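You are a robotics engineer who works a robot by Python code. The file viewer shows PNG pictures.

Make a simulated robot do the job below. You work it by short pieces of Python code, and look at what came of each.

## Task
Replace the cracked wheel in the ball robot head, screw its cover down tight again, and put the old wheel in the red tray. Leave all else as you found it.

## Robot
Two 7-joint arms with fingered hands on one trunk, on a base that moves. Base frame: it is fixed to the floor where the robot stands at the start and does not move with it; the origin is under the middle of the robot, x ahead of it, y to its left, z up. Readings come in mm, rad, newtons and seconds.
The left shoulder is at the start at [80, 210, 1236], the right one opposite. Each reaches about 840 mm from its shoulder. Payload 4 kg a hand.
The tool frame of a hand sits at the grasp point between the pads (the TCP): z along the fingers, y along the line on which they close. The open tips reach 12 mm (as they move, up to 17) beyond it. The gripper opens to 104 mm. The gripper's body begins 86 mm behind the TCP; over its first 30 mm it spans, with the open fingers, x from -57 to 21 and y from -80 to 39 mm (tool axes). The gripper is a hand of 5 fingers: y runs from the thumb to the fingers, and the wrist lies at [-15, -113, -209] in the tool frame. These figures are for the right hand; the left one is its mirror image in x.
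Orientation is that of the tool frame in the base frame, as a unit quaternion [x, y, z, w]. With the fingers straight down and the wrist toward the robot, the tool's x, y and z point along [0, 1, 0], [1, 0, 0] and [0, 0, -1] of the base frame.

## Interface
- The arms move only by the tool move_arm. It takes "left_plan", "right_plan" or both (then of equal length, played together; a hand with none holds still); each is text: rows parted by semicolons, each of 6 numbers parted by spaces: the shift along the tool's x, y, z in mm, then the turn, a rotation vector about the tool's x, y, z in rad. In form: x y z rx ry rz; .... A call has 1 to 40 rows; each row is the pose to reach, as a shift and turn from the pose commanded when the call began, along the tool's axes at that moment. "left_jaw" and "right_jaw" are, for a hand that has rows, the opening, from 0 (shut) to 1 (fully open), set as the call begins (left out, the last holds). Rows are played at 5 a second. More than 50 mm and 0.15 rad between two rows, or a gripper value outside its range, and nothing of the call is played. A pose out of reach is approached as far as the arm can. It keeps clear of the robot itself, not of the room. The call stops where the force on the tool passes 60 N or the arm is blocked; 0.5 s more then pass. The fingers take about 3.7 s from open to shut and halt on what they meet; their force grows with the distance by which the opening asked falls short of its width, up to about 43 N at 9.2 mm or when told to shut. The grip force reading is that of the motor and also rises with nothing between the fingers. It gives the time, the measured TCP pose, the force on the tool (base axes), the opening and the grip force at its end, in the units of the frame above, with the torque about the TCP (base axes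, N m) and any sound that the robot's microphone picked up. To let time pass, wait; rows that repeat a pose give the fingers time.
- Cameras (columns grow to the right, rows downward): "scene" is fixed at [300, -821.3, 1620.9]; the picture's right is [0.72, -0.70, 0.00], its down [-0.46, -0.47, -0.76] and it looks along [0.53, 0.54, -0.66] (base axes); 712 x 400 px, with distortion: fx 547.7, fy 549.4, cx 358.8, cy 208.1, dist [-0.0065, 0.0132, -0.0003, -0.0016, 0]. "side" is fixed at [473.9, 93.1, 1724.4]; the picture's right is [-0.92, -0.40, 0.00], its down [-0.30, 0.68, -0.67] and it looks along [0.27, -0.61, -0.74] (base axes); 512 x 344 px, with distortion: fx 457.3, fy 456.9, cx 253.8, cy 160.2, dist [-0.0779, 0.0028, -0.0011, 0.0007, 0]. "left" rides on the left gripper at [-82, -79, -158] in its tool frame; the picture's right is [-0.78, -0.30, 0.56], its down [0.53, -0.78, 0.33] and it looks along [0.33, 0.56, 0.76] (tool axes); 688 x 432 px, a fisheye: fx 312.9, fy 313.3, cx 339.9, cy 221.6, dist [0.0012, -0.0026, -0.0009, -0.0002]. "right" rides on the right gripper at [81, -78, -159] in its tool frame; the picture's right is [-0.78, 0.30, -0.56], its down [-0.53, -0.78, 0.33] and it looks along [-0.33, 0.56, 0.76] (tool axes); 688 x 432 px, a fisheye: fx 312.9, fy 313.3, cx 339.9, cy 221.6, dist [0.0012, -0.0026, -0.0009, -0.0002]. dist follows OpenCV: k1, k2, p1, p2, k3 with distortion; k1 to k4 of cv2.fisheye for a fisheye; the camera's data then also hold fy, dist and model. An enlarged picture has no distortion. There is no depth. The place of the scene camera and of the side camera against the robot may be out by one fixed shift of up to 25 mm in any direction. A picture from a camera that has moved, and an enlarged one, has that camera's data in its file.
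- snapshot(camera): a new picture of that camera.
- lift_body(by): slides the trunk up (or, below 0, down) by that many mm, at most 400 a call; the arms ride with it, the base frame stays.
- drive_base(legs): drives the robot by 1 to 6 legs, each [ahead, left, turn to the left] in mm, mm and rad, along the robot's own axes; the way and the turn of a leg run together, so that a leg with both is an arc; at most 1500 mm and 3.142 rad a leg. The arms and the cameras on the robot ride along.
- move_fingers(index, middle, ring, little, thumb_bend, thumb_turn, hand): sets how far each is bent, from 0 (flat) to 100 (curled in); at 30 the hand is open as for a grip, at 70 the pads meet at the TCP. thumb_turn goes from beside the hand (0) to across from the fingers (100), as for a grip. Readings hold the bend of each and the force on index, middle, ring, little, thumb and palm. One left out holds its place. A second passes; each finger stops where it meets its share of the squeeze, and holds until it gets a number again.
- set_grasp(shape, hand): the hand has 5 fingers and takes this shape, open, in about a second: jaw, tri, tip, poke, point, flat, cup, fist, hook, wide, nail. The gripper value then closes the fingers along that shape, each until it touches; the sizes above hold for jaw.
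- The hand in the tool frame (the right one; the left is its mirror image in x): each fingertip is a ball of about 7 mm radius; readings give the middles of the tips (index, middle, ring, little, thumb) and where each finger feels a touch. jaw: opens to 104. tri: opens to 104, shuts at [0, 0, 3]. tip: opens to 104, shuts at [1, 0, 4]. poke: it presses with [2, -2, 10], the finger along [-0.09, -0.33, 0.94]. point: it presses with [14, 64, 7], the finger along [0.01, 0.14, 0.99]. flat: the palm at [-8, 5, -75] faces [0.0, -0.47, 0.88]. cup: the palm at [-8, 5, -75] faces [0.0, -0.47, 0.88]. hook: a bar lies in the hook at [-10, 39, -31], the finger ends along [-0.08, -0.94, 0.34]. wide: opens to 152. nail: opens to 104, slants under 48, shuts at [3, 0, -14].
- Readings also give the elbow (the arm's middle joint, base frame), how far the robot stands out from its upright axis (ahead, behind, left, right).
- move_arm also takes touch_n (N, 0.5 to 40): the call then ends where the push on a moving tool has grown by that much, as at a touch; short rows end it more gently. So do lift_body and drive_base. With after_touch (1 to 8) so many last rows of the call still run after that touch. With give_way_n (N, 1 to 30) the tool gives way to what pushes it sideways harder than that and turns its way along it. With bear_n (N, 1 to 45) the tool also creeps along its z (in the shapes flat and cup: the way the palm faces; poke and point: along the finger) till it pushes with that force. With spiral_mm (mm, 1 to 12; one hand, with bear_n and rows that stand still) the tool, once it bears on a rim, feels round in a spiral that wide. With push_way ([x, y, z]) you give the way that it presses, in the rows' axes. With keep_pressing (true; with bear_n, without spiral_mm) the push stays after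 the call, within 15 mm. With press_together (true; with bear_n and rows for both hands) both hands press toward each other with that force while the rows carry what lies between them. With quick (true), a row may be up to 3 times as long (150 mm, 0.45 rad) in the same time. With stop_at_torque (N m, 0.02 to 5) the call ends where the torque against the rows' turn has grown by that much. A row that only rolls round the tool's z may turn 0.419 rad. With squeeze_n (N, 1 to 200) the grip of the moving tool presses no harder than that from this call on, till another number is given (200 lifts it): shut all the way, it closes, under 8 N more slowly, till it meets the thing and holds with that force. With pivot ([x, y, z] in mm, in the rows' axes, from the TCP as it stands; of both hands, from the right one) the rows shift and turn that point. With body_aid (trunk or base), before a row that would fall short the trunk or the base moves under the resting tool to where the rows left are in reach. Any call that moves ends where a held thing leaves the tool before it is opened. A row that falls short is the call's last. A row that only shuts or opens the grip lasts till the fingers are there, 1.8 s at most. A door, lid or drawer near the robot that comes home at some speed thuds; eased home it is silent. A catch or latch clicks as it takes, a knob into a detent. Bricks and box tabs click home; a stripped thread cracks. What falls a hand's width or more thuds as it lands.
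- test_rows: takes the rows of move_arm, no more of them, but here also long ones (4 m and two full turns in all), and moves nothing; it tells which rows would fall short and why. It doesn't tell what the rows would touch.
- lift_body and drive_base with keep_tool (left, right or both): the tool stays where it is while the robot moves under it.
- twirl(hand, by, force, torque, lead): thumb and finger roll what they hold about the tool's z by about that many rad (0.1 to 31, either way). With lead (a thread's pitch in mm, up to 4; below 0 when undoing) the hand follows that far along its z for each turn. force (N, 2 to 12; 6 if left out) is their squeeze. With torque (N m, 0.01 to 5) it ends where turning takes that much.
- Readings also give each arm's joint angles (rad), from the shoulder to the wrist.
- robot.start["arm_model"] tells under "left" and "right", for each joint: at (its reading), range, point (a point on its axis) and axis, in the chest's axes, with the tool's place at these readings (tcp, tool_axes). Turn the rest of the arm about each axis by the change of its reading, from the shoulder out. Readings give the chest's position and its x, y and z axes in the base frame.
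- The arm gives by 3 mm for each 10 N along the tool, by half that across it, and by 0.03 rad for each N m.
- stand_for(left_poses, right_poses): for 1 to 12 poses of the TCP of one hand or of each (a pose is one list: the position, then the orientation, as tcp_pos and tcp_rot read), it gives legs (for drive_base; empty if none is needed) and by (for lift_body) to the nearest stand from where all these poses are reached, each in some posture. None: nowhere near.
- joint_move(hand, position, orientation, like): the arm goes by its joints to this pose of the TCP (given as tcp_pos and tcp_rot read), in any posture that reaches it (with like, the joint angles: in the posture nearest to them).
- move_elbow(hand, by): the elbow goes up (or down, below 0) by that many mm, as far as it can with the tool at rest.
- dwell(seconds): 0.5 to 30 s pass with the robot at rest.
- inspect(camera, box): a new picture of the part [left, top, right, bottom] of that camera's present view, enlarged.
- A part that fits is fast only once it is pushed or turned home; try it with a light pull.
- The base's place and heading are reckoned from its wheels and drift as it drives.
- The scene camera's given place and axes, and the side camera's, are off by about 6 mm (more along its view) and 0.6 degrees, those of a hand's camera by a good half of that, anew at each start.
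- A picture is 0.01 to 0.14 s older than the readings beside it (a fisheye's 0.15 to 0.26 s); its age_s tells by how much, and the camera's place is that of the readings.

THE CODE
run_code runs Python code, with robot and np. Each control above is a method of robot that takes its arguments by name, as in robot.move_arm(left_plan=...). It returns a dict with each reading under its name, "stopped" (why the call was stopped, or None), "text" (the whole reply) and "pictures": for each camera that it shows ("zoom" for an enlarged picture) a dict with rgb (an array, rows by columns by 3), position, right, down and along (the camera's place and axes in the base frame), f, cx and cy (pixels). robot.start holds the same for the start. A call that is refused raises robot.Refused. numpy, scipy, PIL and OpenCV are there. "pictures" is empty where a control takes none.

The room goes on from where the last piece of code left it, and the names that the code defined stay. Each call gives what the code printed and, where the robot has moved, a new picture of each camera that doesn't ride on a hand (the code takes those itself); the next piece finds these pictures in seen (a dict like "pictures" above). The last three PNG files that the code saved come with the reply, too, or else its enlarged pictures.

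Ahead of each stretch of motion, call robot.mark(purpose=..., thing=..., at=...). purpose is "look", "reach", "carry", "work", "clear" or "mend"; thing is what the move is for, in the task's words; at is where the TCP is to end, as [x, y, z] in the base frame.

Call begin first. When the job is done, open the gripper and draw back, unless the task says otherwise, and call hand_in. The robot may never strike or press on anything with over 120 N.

Request:
begin()

```text
The code runs in /workdir/runs/start0.
t: 0.0
left_tcp_pos: [533.6, -81.0, 1179.8]
left_tcp_rot: [0.707, 0.707, 0.0, -0.002]
left_force: [0.1, -1.3, -1.4]
left_ft_torque: [0.02, 0.01, -0.01]
left_gripper_width: 103.8
left_grasp_force: 0.1
left_shape: jaw
left_bend: [30.0, 30.0, 30.0, 30.0, 30.0, 97.0]
left_finger forces: [0.0, 0.0, 0.0, 0.0, 0.0, 0.1]
left_fingertips: [[-6.3, 58.0, 3.2], [10.9, 58.7, 3.9], [28.4, 60.5, 0.6], [42.5, 57.4, -19.1], [-0.1, -59.2, 2.2]]
left_joint angles: [-0.316, 1.393, -0.609, 1.265, 0.267, -2.009, 0.808]
left_elbow: [358.6, 132.0, 1170.5]
right_tcp_pos: [426.8, -409.7, 1131.4]
right_tcp_rot: [0.708, 0.706, 0.0, -0.002]
right_force: [-0.1, -0.7, -0.3]
right_ft_torque: [-0.01, -0.02, -0.03]
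right_gripper_width: 103.8
right_grasp_force: 0.1
right_shape: jaw
right_bend: [30.0, 30.0, 30.0, 30.0, 30.0, 97.0]
right_finger forces: [0.1, 0.0, 0.0, 0.1, 0.1, 0.1]
right_fingertips: [[5.5, 57.9, 2.2], [-10.4, 59.4, 4.4], [-27.6, 59.1, -0.4], [-42.7, 56.9, -19.0], [-0.4, -59.3, 1.1]]
right_joint angles: [1.114, 1.052, -0.443, 1.838, 0.941, -2.014, 0.0]
right_elbow: [184.0, -440.5, 1071.0]
trunk travel left (down, up): [-611.0, 229.0]
robot x, y, heading: [-0.9, -4.6, 0.0]
stands out: [609.0, 270.0, 289.0, 511.0]
chest position: [3.0, -1.5, 1235.8]
chest axes: [[1.0, 0.0, -0.0027], [0.0, 1.0, 0.0016], [0.0027, -0.0016, 1.0]]
at 0 s; pictures: scene, side
```

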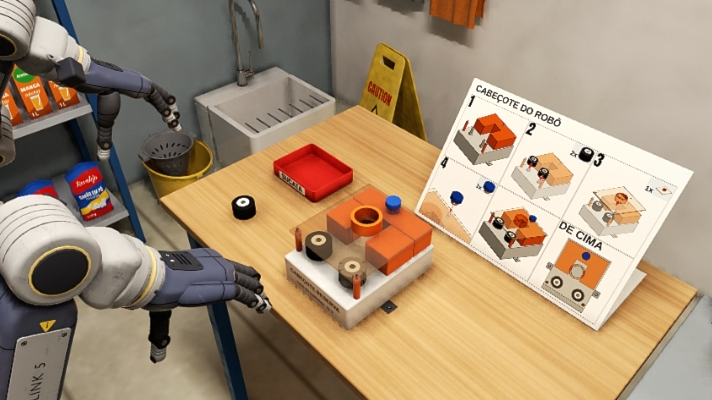

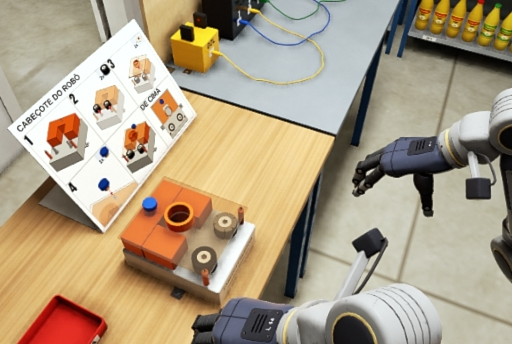

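```python
from PIL import Image
def save(p,name):
    Image.fromarray(np.asarray(p['rgb']).astype(np.uint8)).save(name)
print(robot.start.keys())
r=robot.inspect(camera='scene',box=[270,170,450,340]); z1=r['pictures']['zoom']; save(z1,'z1.png'); print({k:v for k,v in z1.items() if k!='rgb'}, z1['rgb'].shape)
r=robot.inspect(camera='scene',box=[410,70,700,340]); z2=r['pictures']['zoom']; save(z2,'z2.png')
r=robot.inspect(camera='side',box=[110,165,270,315]); z3=r['pictures']['zoom']; save(z3,'z3.png')
print(r['text'])
```

```text
dict_keys(['stopped', 'text', 't', 'left_tcp_pos', 'left_tcp_rot', 'left_force', 'left_ft_torque', 'left_gripper_width', 'left_grasp_force', 'left_shape', 'left_bend', 'left_finger forces', 'left_fingertips', 'left_joint angles', 'left_elbow', 'right_tcp_pos', 'right_tcp_rot', 'right_force', 'right_ft_torque', 'right_gripper_width', 'right_grasp_force', 'right_shape', 'right_bend', 'right_finger forces', 'right_fingertips', 'right_joint angles', 'right_elbow', 'trunk travel left (down, up)', 'robot x, y, heading', 'stands out', 'chest position', 'chest axes', 'pictures', 'arm_model'])
{'position': array([ 300. , -821.3, 1620.9]), 'right': array([ 0.7164, -0.6977,  0.    ]), 'down': array([-0.4571, -0.4693, -0.7556]), 'along': array([ 0.5272,  0.5413, -0.6551]), 'f': 1283.9, 'cx': 352.8, 'cy': 88.9, 'age_s': 0.075} (398, 712, 3)
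2.26 times; it has an f, cx and cy of its own
at 0 s; pictures: z1.png, z2.png, z3.png
```

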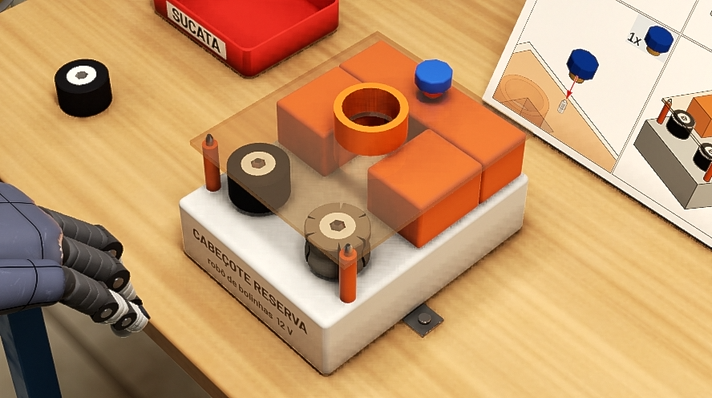

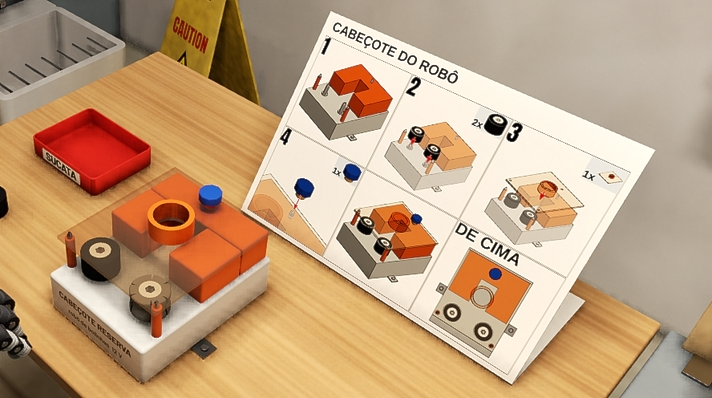

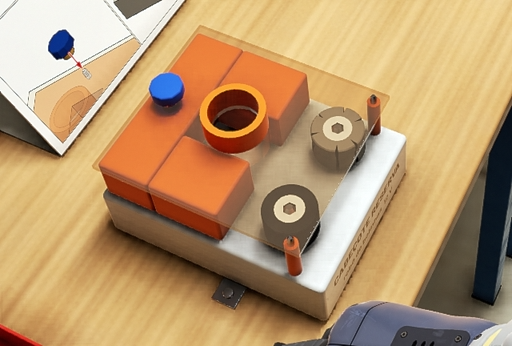

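```python
def zoom(cam,box,name=None,scale=1):
    r=robot.inspect(camera=cam,box=box); p=r['pictures']['zoom']
    if name:
        im=Image.fromarray(np.asarray(p['rgb']).astype(np.uint8))
        if scale!=1: im=im.resize((int(im.width*scale),int(im.height*scale)),Image.LANCZOS)
        im.save(name)
    return p
a=zoom('scene',[445,95,560,170],'a.png',1.5)
b=zoom('scene',[500,140,615,207],'b.png',1.5)
c=zoom('scene',[560,175,680,242],'c.png',1.5)
```

```text
at 0 s; pictures: a.png, b.png, c.png
```

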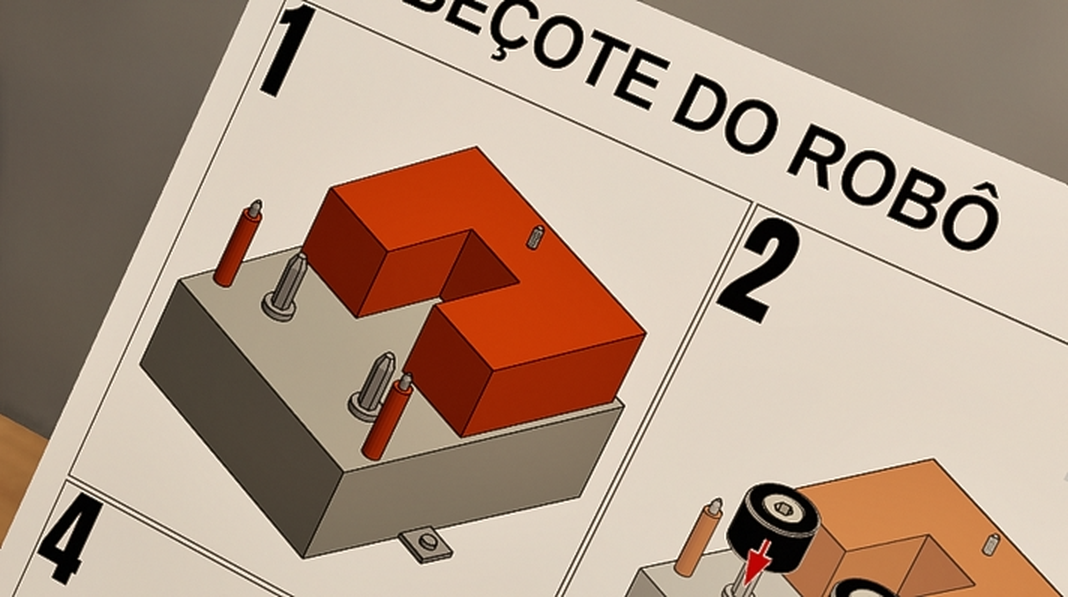

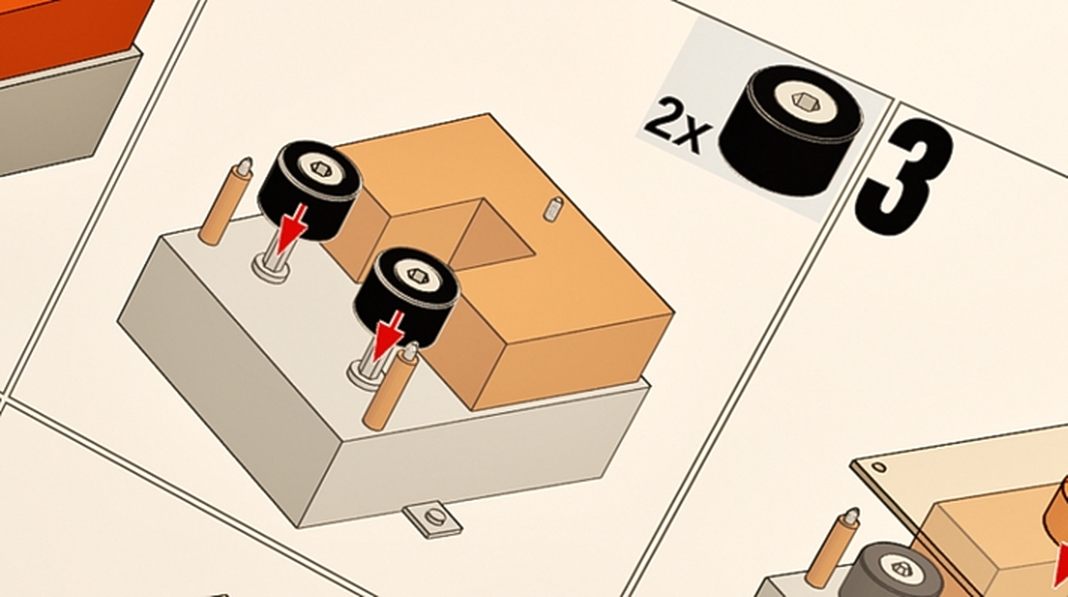

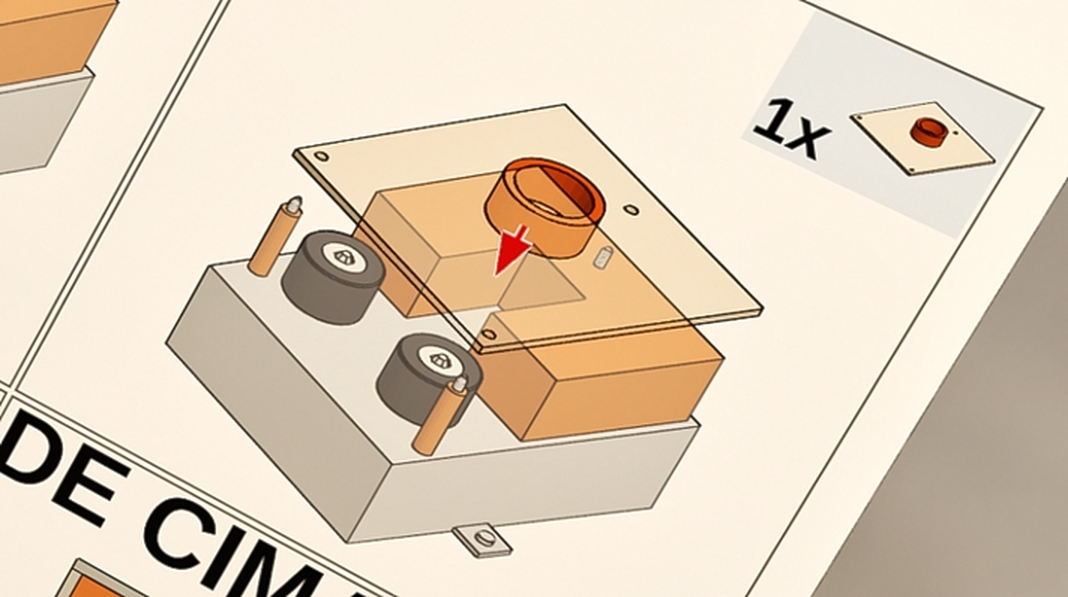

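```python
a=zoom('scene',[405,170,525,240],'a.png',1.5)
b=zoom('scene',[460,198,575,268],'b.png',1.5)
c=zoom('scene',[515,235,635,315],'c.png',1.5)
```

```text
at 0 s; pictures: a.png, b.png, c.png
```

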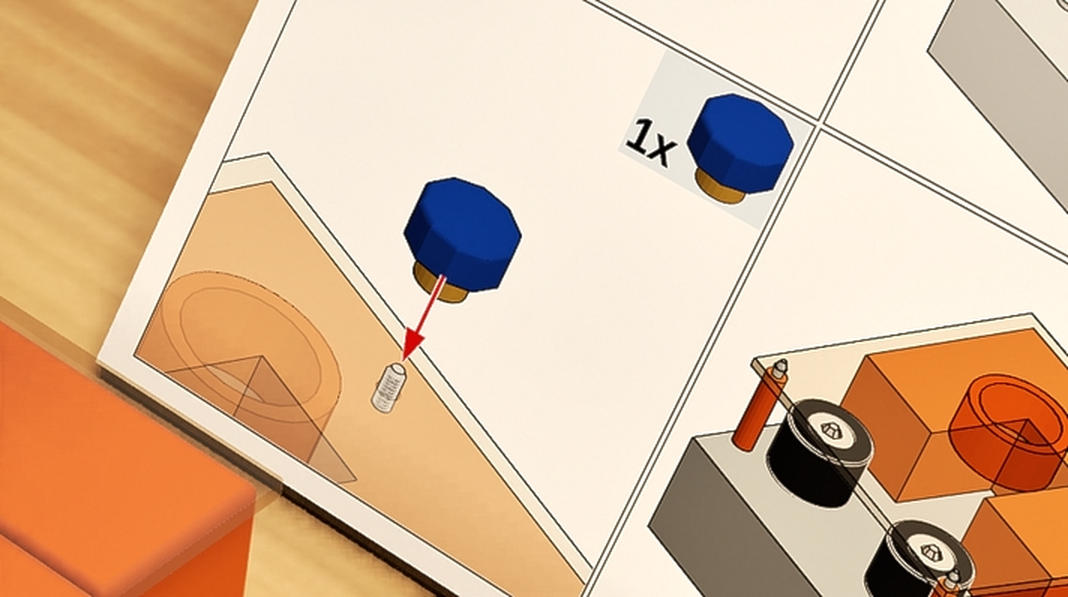

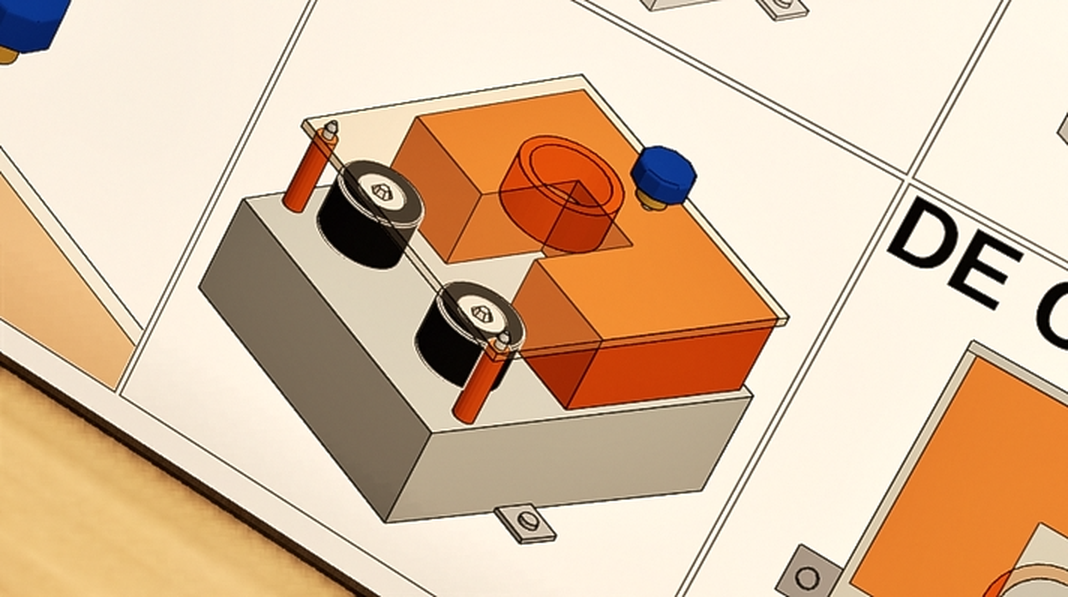

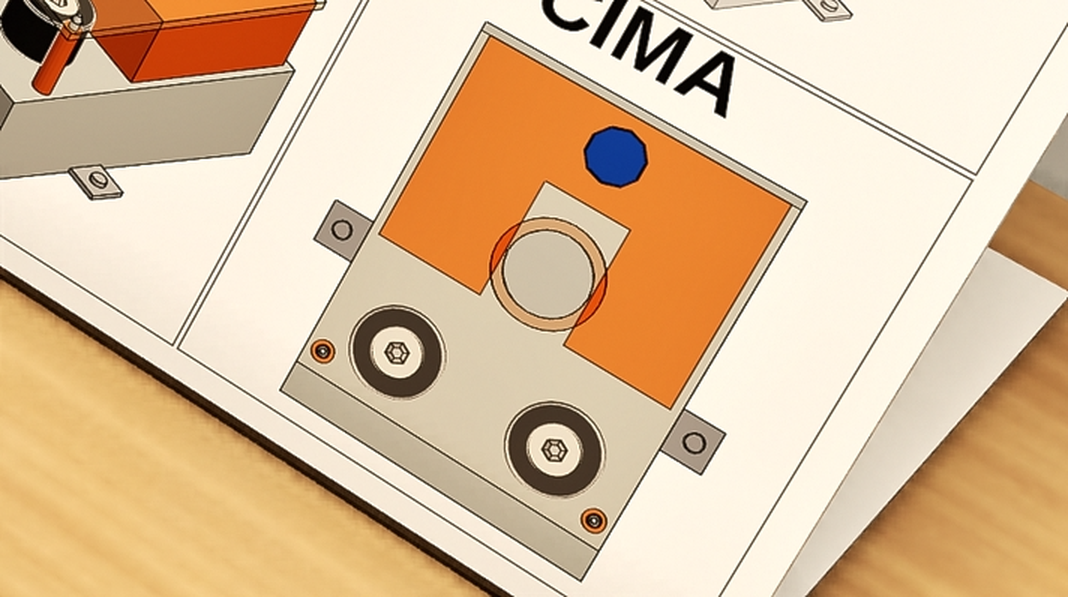

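```python
S1=zoom('scene',[280,175,440,335],'a.png',1.5)
S2=zoom('side',[115,170,262,310],'b.png',2)
L0=robot.snapshot(camera='left')['pictures']['left']; R0=robot.snapshot(camera='right')['pictures']['right']
Image.fromarray(np.vstack([L0['rgb'],R0['rgb']]).astype(np.uint8)).save('c.png')
print({k:v for k,v in L0.items() if k!='rgb'});print({k:v for k,v in R0.items() if k!='rgb'})
print(robot.start['arm_model'])
```

```text
{'position': array([ 454.1, -162.3, 1338.2]), 'right': array([-0.2976, -0.7751, -0.5573]), 'down': array([-0.7765,  0.5362, -0.3311]), 'along': array([ 0.5554,  0.3342, -0.7615]), 'f': 312.9, 'cx': 339.9, 'cy': 221.6, 'fy': 313.3, 'dist': array([ 0.0012, -0.0026, -0.0009, -0.0002]), 'model': 'fisheye', 'age_s': 0.179}
{'position': array([ 350.1, -329. , 1291.7]), 'right': array([ 0.2951, -0.7773,  0.5556]), 'down': array([-0.7772, -0.5335, -0.3335]), 'along': array([ 0.5558, -0.3334, -0.7616]), 'f': 312.9, 'cx': 339.9, 'cy': 221.6, 'fy': 313.3, 'dist': array([ 0.0012, -0.0026, -0.0009, -0.0002]), 'model': 'fisheye', 'age_s': 0.176}
{'left': {'at': [-0.31521, 1.39225, -0.60999, 1.26589, 0.26651, -2.00887, 0.80774], 'range': [[-1.8675, 1.8675], [-1.15192, 2.16421], [-2.56563, 2.56563], [0.03491, 2.56563], [-2.86234, 2.86234], [-2.00713, 2.00713], [-3.00197, 3.00197]], 'point': [[76.5, 212.1, 70.0], [76.7, 212.0, 0.0], [161.0, 184.5, -15.7], [358.4, 132.1, -68.6], [363.4, 71.7, 8.5], [412.7, -61.5, 155.0], [455.1, -61.6, 99.2]], 'axis': [[-0.0027, 0.0016, 1.0], [-0.31, -0.9507, 0.0007], [-0.9361, 0.3054, 0.1746], [-0.3493, -0.7486, -0.5635], [-0.2415, 0.653, -0.7178], [-0.5754, -0.692, -0.4359], [-0.6052, 0.0017, 0.7961]], 'slides': [False, False, False, False, False, False, False], 'tcp': [527.1, -76.9, -53.8], 'tool_axes': [[0.0, 1.0, -0.0021], [1.0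, 0.0, 0.0042], [0.0042, -0.0021, -1.0]]}, 'right': {'at': [1.11369, 1.05174, -0.44384, 1.83783, 0.94021, -2.01481, 0.0007], 'range': [[-1.8675, 1.8675], [-1.15192, 2.16421], [-2.56563, 2.56563], [0.03491, 2.56563], [-2.86234, 2.86234], [-2.00713, 2.00713], [-3.00197, 3.00197]], 'point': [[76.5, -207.9, 70.6], [76.7, -208.0, 0.6], [111.3, -278.2, -43.8], [180.4, -437.8, -163.2], [214.0, -421.4, -72.5], [307.6, -421.0, 108.7], [350.0, -421.1, 53.0]], 'axis': [[0.0027, -0.0016, -1.0], [-0.8974, -0.4413, -0.0017], [0.3845, -0.78, -0.4938], [-0.7174, -0.5891, 0.3719], [0.4589, 0.0021, 0.8885], [0.0004, -1.0, 0.0021], [0.6052, -0.0014, -0.7961]], 'slides': [False, False, False, False, False, False, False], 'tcp': [422.0, -406.4, -100.1], 'tool_axes': [[0.0001, 1.0, -0.0017], [1.0, -0.0001, 0.0043], [0.0043, -0.0017, -1.0]]}}
at 0 s; pictures: a.png, b.png, c.png
```

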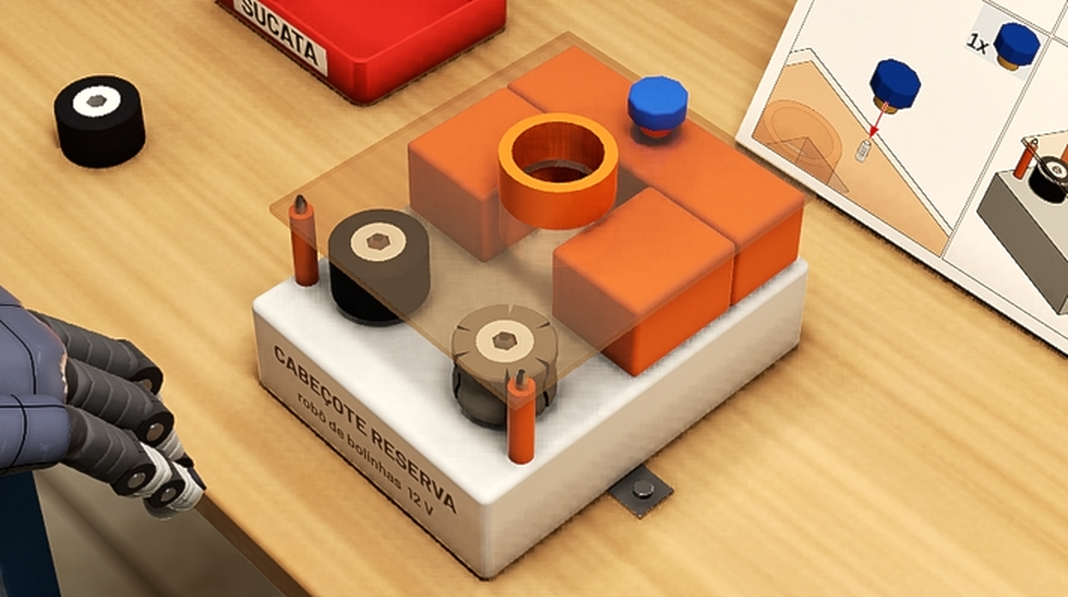

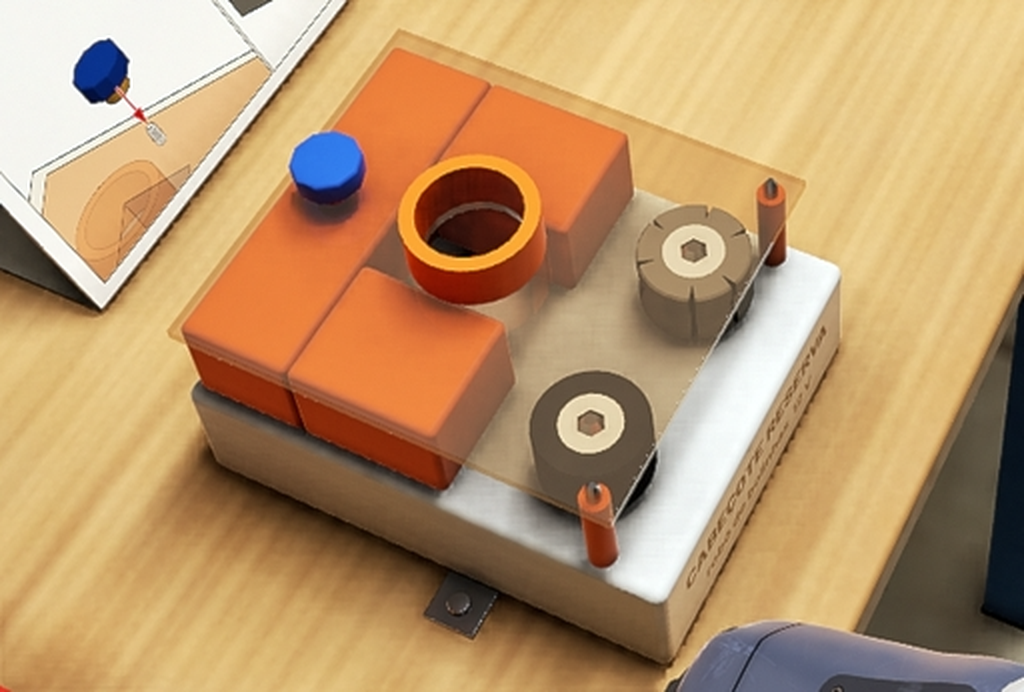

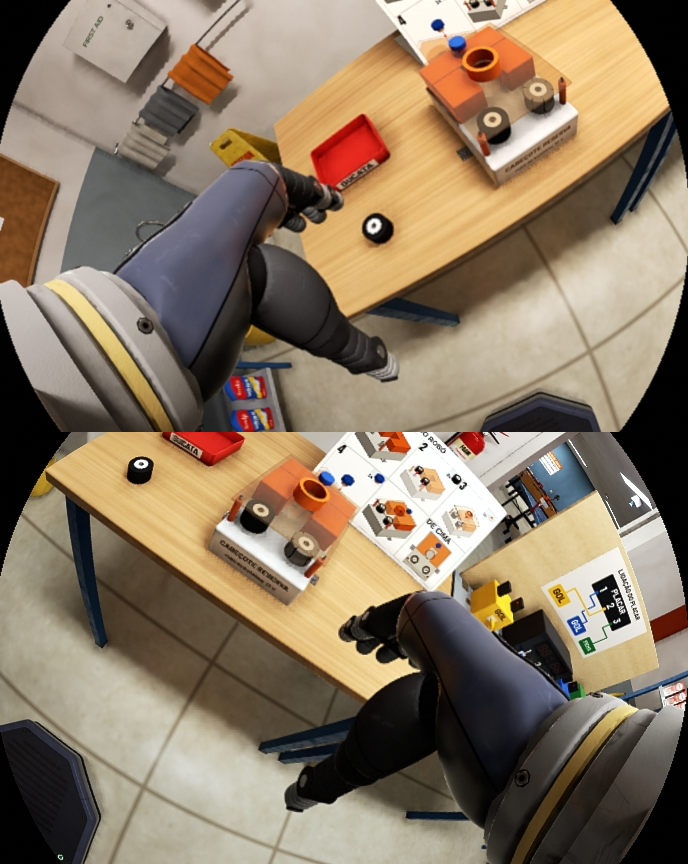

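```python
L1=zoom('left',[410,20,590,190],'a.png',1.5)
R1=zoom('right',[200,15,365,180],'b.png',1.5)
for p in (S1,S2,L1,R1): print({k:v for k,v in p.items() if k!='rgb'},p['rgb'].shape)
```

```text
{'position': array([ 300. , -821.3, 1620.9]), 'right': array([ 0.7164, -0.6977,  0.    ]), 'down': array([-0.4571, -0.4693, -0.7556]), 'along': array([ 0.5272,  0.5413, -0.6551]), 'f': 1364.0, 'cx': 352.6, 'cy': 82.1, 'age_s': 0.075} (398, 712, 3)
{'position': array([ 473.9,   93.1, 1724.4]), 'right': array([-0.9173, -0.3981,  0.    ]), 'down': array([-0.2961,  0.6822, -0.6686]), 'along': array([ 0.2662, -0.6133, -0.7437]), 'f': 1106.4, 'cx': 416.9, 'cy': -23.9, 'age_s': 0.091} (346, 512, 3)
{'position': array([ 454.1, -162.3, 1338.2]), 'right': array([-0.2976, -0.7751, -0.5573]), 'down': array([-0.7765,  0.5362, -0.3311]), 'along': array([ 0.5554,  0.3342, -0.7615]), 'f': 645.4, 'cx': -147.8, 'cy': 713.4, 'age_s': 0.179} (688, 688, 3)
{'position': array([ 350.1, -329. , 1291.7]), 'right': array([ 0.2951, -0.7773,  0.5556]), 'down': array([-0.7772, -0.5335, -0.3335]), 'along': array([ 0.5558, -0.3334, -0.7616]), 'f': 964.8, 'cx': 575.3, 'cy': 817.2, 'age_s': 0.176} (688, 688, 3)
at 0 s; pictures: a.png, b.png
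```

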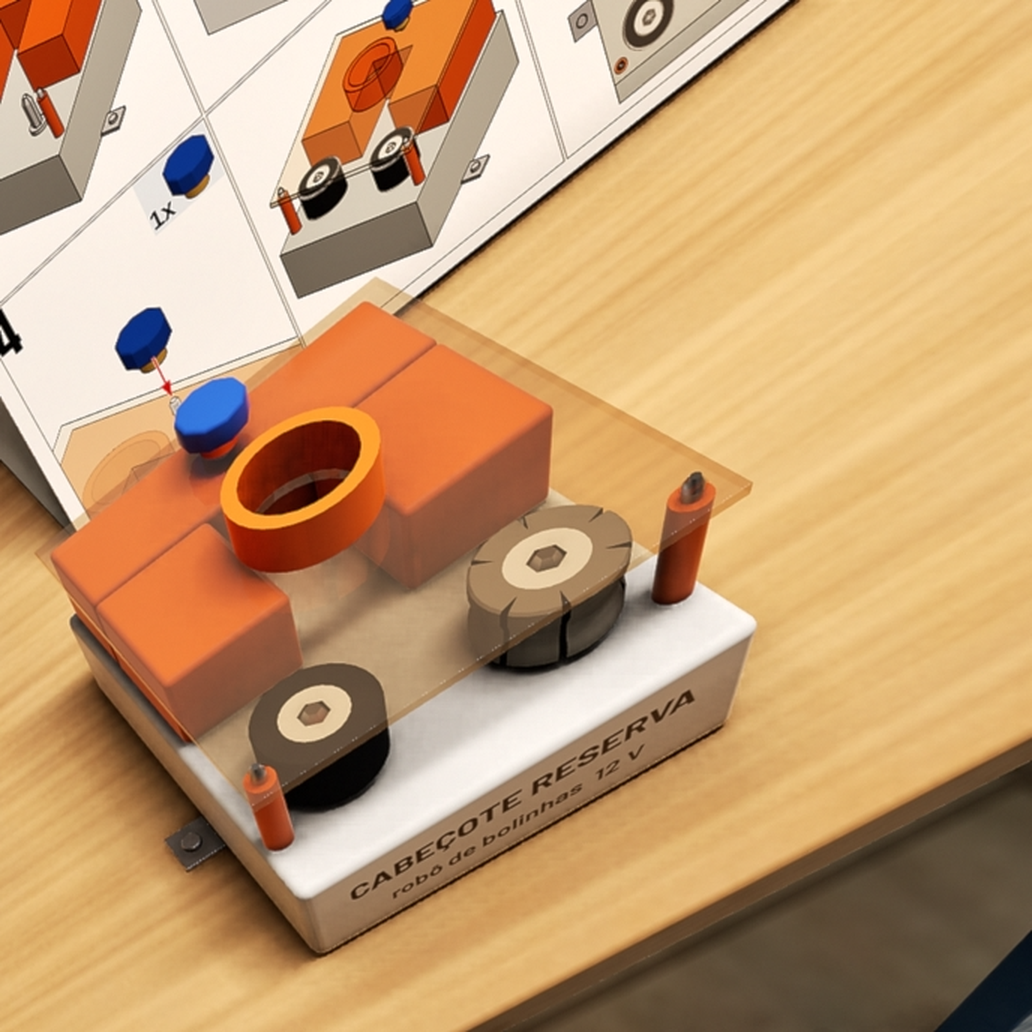

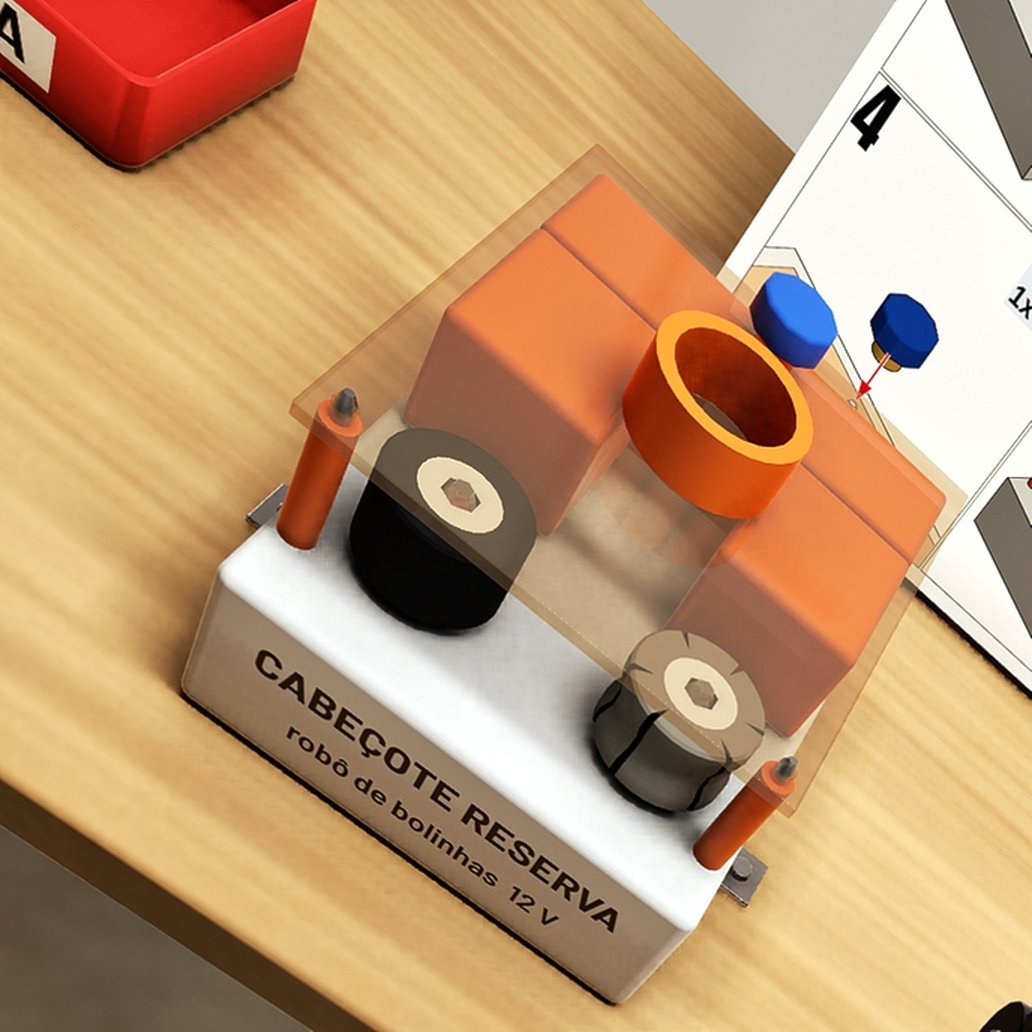

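```python
import cv2
from scipy.spatial.transform import Rotation as Rot
from scipy.optimize import least_squares
np.set_printoptions(precision=2,suppress=True,linewidth=150)
def camR(p):
    M=np.array([p['right'],p['down'],p['along']],float).T
    u,s,vt=np.linalg.svd(M); return u@vt
def nrm(p,uv,sc=1):
    u=(uv[0]+.5)/sc-.5; v=(uv[1]+.5)/sc-.5
    return np.array([(u-p['cx'])/p['f'],(v-p['cy'])/p.get('fy',p['f']),1.])
obs0={
'scene':(S1,1.5,dict(old=(504,340),good=(378,241),pinL=(300,196),pinR=(521,371),ring=(558,152),nut=(657,96),cNL=(269,207),cFL=(570,31),cFR=(811,195),boltR=(644,488))),
'side':(S2,2,dict(old=(694,250),good=(591,423),pinL=(594,485),pinR=(770,180),ring=(471,213),nut=(327,160),cFR=(400,30),cNR=(806,181),cFL=(168,331),boltL=(457,602))),
'left':(L1,1.5,dict(old=(546,558),good=(314,713),pinL=(256,765),pinR=(697,473),ring=(301,467),nut=(211,406),cFR=(377,278),cNR=(752,483),cFL=(36,553),boltL=(190,841))),
'right':(R1,1.5,dict(old=(701,692),good=(460,494),pinL=(347,390),pinR=(790,758),ring=(734,387),nut=(800,307),cFL=(597,145),cNL=(291,403),cFR=(966,496),cNR=(793,812),boltR=(742,868)))}
def tri(rays):
    A=np.zeros((3,3));b=np.zeros(3)
    for o,d in rays:
        d=d/np.linalg.norm(d);M=np.eye(3)-np.outer(d,d);A+=M;b+=M@o
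    X=np.linalg.solve(A,b)
    return X,[np.linalg.norm(np.cross(X-o,d/np.linalg.norm(d))) for o,d in rays]
names=sorted({k for c in obs0.values() for k in c[2]})
for n in names:
    out=[]
    for cs in (['scene','side'],['left','right']):
        rays=[(obs0[c][0]['position'],camR(obs0[c][0])@nrm(obs0[c][0],obs0[c][2][n],obs0[c][1])) for c in cs if n in obs0[c][2]]
        if len(rays)>1:
            X,e=tri(rays); out.append((cs[0],X,round(e[0],1)))
    print(n,out)
cams=list(obs0)
X0=np.array([tri([(obs0[c][0]['position'],camR(obs0[c][0])@nrm(obs0[c][0],obs0[c][2][n],obs0[c][1])) for c in cams if n in obs0[c][2]])[0] for n in names])
def res(x):
    X=x[:len(names)*3].reshape(-1,3); d=x[len(names)*3:-3].reshape(4,6); sh=x[-3:]
    r=[sh/12]
    for i,c in enumerate(cams):
        p,sc,o=obs0[c]; fixed=i<2
        R=camR(p)@Rot.from_rotvec(d[i,3:]).as_matrix(); t=p['position']+camR(p)@d[i,:3]+(sh if fixed else 0)
        r+= [d[i,:3]/(4 if fixed else 2), d[i,3:]/(0.007 if fixed else 0.004)]
        for n,uv in o.items():
            q=R.T@(X[names.index(n)]-t); m=nrm(p,uv,sc)
            r.append((q/np.linalg.norm(q)-m/np.linalg.norm(m))/0.0007)
    return np.concatenate(r)
s=least_squares(res,np.r_[X0.ravel(),np.zeros(27)],x_scale='jac')
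P={n:s.x[3*i:3*i+3] for i,n in enumerate(names)}
for n in names: print(n,P[n])
print(s.x[len(names)*3:-3].reshape(4,6)*[1,1,1,57.3,57.3,57.3],s.x[-3:],s.cost)
```

```text
boltL []
boltR []
cFL [('scene', array([ 903.4 , -238.5 ,  963.13]), np.float64(6.1)), ('left', array([ 855.04, -232.89, 1006.61]), np.float64(1.7))]
cFR [('scene', array([ 896.24, -407.97,  965.93]), np.float64(7.8)), ('left', array([ 849.94, -391.39, 1007.85]), np.float64(1.9))]
cNL []
cNR [('left', array([ 668.3 , -389.36, 1005.17]), np.float64(1.9))]
good [('scene', array([ 735.64, -276.7 ,  949.27]), np.float64(4.3)), ('left', array([ 700.38, -268.18,  991.36]), np.float64(1.6))]
nut [('scene', array([ 877.89, -323.31,  985.55]), np.float64(6.5)), ('left', array([ 830.84, -311.62, 1027.28]), np.float64(1.8))]
old [('scene', array([ 733.27, -365.29,  951.28]), np.float64(4.5)), ('left', array([ 698.66, -351.02,  991.74]), np.float64(1.6))]
pinL [('scene', array([ 716.07, -244.52,  968.98]), np.float64(3.8)), ('left', array([ 681.74, -237.36, 1010.92]), np.float64(1.8))]
pinR [('scene', array([ 712.66, -397.36,  971.85]), np.float64(4.3)), ('left', array([ 677.95, -380.18, 1011.96]), np.float64(2.1))]
ring [('scene', array([ 809.87, -322.4 ,  989.45]), np.float64(5.0)), ('left', array([ 767.03, -310.74, 1030.97]), np.float64(2.0))]
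boltL [ 756.71 -215.74  887.27]
boltR [ 752.1  -409.24  887.36]
cFL [ 879.27 -231.17  990.39]
cFR [ 874.05 -397.97  991.08]
cNL [ 683.74 -227.85  990.91]
cNR [ 682.08 -395.52  989.43]
good [ 715.49 -268.25  975.33]
nut [ 854.89 -314.29 1011.25]
old [ 714.01 -355.26  975.31]
pinL [ 695.91 -236.1   995.83]
pinR [ 693.51 -386.51  995.24]
ring [ 787.8  -313.39 1015.02]
[[-5.17 -5.58 -4.7   0.52 -0.14 -0.15]
 [-0.5   0.91  7.22 -0.33  0.25 -0.05]
 [-2.83  1.15  2.31 -0.1  -0.31 -0.05]
 [ 2.68  2.51  0.55 -0.09  0.03  0.01]] [-13.72   0.7   11.82] 24.308475326238884
at 0 s; pictures: none, as the robot has not moved
```

```python
S3=zoom('scene',[140,90,370,240],'a.png',1.5)
L2=zoom('left',[290,100,440,250],'b.png',1.5)
R2=zoom('right',[110,0,260,100],'c.png',1.5)
```

```text
at 0 s; pictures: a.png, b.png, c.png
```

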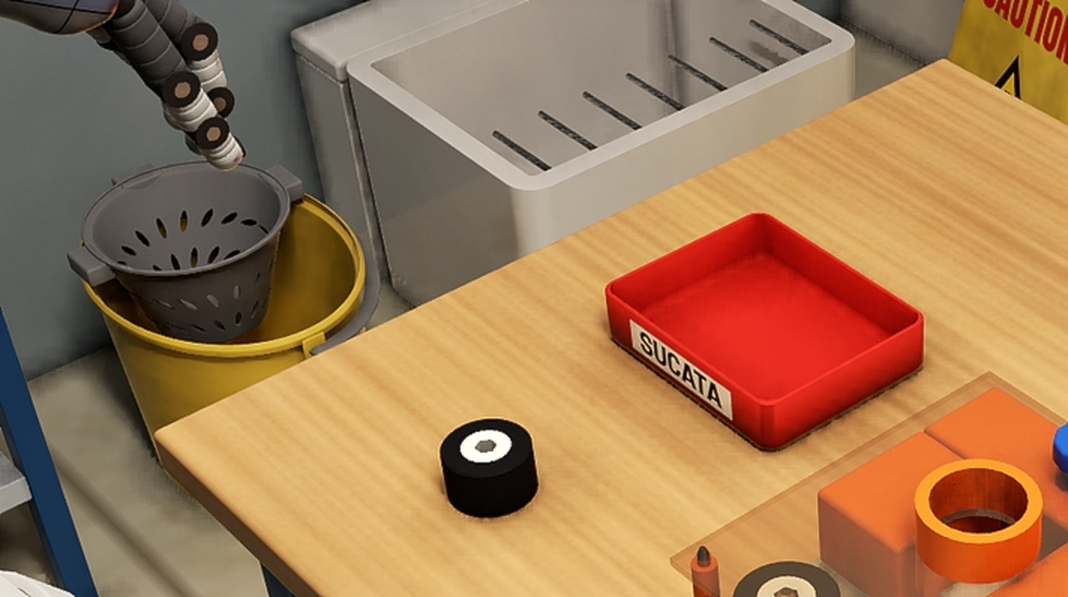

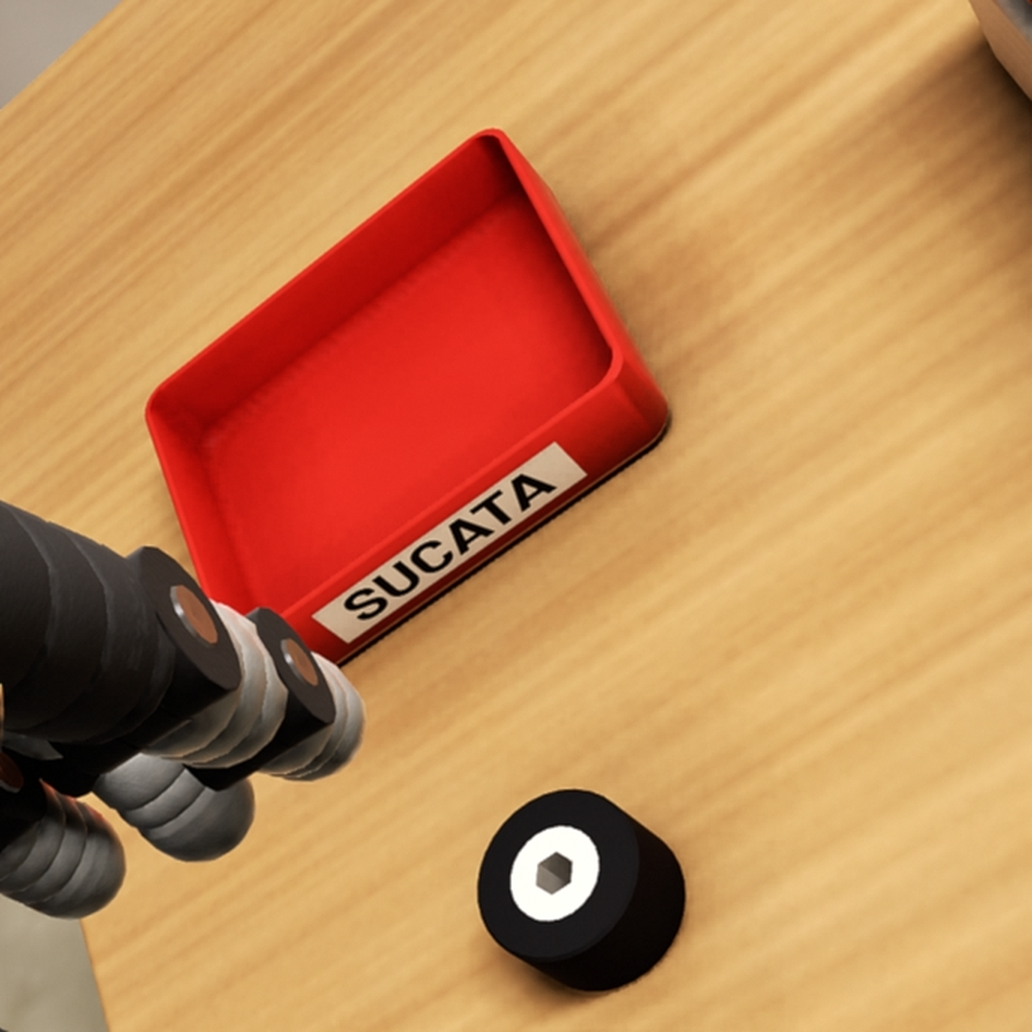

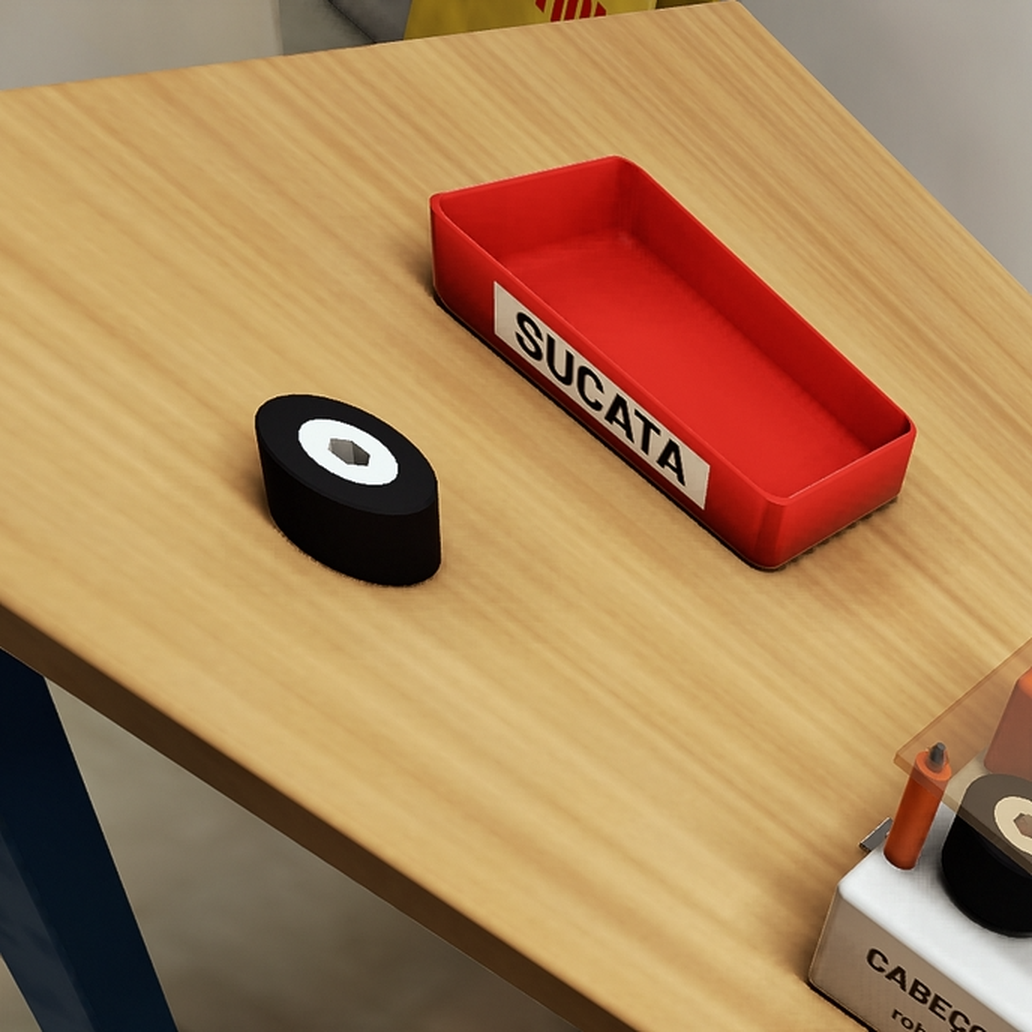

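```python
# generic bundle adjustment: OBS = list of (cam, pic, name, unit ray in cam axes, sigma)
OBS=[]
def add(cam,p,sc,sig=0.0007,**pts):
    for n,uv in pts.items():
        m=nrm(p,uv,sc); OBS.append((cam,{k:v for k,v in p.items() if k!='rgb'},n,m/np.linalg.norm(m),sig))
for c,(p,sc,o) in obs0.items(): add(c,p,sc,**o)
add('scene',S3,1.5,new=(486,446),lab1=(630,321),lab2=(731,394),lab3=(733,421),tFL=(946,59))
add('left',L2,1.5,new=(554,873),lab1=(312,616),lab2=(556,443),lab3=(587,475))
add('right',R2,1.5,new=(348,451),lab1=(494,282),lab2=(710,466),lab3=(705,510),tFL=(737,0))
CAMS=['scene','side','left','right']
CAL={c:np.zeros(6) for c in CAMS}; SH=np.zeros(3)
def pose(cam,p,cal=None,sh=None):
    d=(CAL if cal is None else cal)[cam]; sh=SH if sh is None else sh
    R0=camR(p)
    return R0@Rot.from_rotvec(d[3:]).as_matrix(), np.array(p['position'])+R0@d[:3]+(sh if cam in('scene','side') else 0)
def ba():
    global P,CAL,SH
    names=sorted({o[2] for o in OBS}); N=len(names)
    X0=np.array([tri([(o[1]['position'],camR(o[1])@o[3]) for o in OBS if o[2]==n])[0] for n in names])
    def res(x):
        X=x[:N*3].reshape(-1,3); d=x[N*3:-3].reshape(4,6); sh=x[-3:]; cal=dict(zip(CAMS,d))
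        r=[sh/12]
        for i in range(4): r+=[d[i,:3]/(np.array([3.5,3.5,6])*(1 if i<2 else .55)), d[i,3:]/(0.006 if i<2 else 0.0035)]
        for c,p,n,m,sg in OBS:
            R,t=pose(c,p,cal,sh); q=R.T@(X[names.index(n)]-t); r.append((q/np.linalg.norm(q)-m)/sg)
        return np.concatenate(r)
    s=least_squares(res,np.r_[X0.ravel(),np.zeros(27)],x_scale='jac')
    P={n:s.x[3*i:3*i+3] for i,n in enumerate(names)}; CAL=dict(zip(CAMS,s.x[N*3:-3].reshape(4,6))); SH=s.x[-3:]
    for n in names: print(n,P[n])
    print(s.x[N*3:-3].reshape(4,6)*[1,1,1,57.3,57.3,57.3],SH,s.cost)
ba()
def ray(cam,p,uv,sc=1):
    R,t=pose(cam,p)
    if 'dist' in p:
        K=np.array([[p['f'],0,p['cx']],[0,p['fy'],p['cy']],[0,0,1]]); pt=np.array([[uv]],float)/sc
        q=(cv2.fisheye.undistortPoints(pt,K,np.array(p['dist'])) if p.get('model')=='fisheye' else cv2.undistortPoints(pt,K,np.array(p['dist'])))[0,0]
        m=np.r_[q,1]
    else: m=nrm(p,uv,sc)
    return t,R@m
def onz(cam,p,uv,z,sc=1):
    o,d=ray(cam,p,uv,sc); return o+d*(z-o[2])/d[2]
sc0=robot.start['pictures']['scene']; sd0=robot.start['pictures']['side']
zt=P['boltR'][2]-5
for n,uv in dict(tNL=(160,199),tfront=(366,399),tFR=(697,290),cardL=(415,214),cardR=(598,330)).items(): print(n,onz('scene',sc0,uv,zt))
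for n,uv in dict(tNR=(335,137),cardL=(104,232),cardR=(198,114)).items(): print(n,onz('side',sd0,uv,zt))
print('card top',tri([ray('scene',sc0,(474,78)),ray('side',sd0,(8,127))]),tri([ray('scene',sc0,(693,172)),ray('side',sd0,(135,18))]))
for uv in [(606,288),(758,211),(925,317),(767,405)]: print('tray',onz('scene',S3,uv,zt+33,1.5))
```

```text
boltL [ 758.98 -216.02  883.67]
boltR [ 754.12 -409.49  884.17]
cFL [ 881.76 -231.15  987.34]
cFR [ 876.57 -398.36  988.13]
cNL [ 685.84 -227.64  988.13]
cNR [ 684.09 -395.88  986.62]
good [ 717.35 -268.25  972.66]
lab1 [842.88  12.4  909.17]
lab2 [841.35 -76.41 908.6 ]
lab3 [841.72 -76.34 888.97]
new [719.76 -24.01 911.08]
nut [ 857.31 -314.43 1008.35]
old [ 715.86 -355.41  972.68]
pinL [ 697.71 -236.01  993.23]
pinR [ 695.28 -386.68  992.73]
ring [ 789.92 -313.48 1012.28]
tFL [1208.5   134.14  878.3 ]
[[-3.9  -3.48 -6.5   0.43  0.16 -0.06]
 [ 0.   -0.1  12.26 -0.21  0.2  -0.05]
 [-2.73  1.23  5.51 -0.07 -0.19 -0.12]
 [ 2.62  2.31  2.65 -0.11 -0.05  0.01]] [-14.56   6.26  12.2 ] 25.651026600083583
tNL [615.56 144.78 879.17]
tfront [ 601.11 -504.93  879.17]
tFR [1188.12 -774.07  879.17]
cardL [ 976.57 -274.68  879.17]
cardR [ 974.49 -690.36  879.17]
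tNR [ 598.19 -763.69  879.17]
cardL [ 978.53 -278.11  879.17]
cardR [ 967.81 -699.09  879.17]
card top (array([1119.75, -278.01, 1144.46]), [np.float64(1.5983533023012704), np.float64(1.5983533023012881)]) (array([1111.05, -693.39, 1144.17]), [np.float64(0.3194482976632627), np.float64(0.3194482976636875)])
tray [849.52  43.06 912.17]
tray [962.43  42.52 912.17]
tray [ 960.43 -103.01  912.17]
tray [ 845.83 -101.09  912.17]
at 0 s; pictures: none, as the robot has not moved
```

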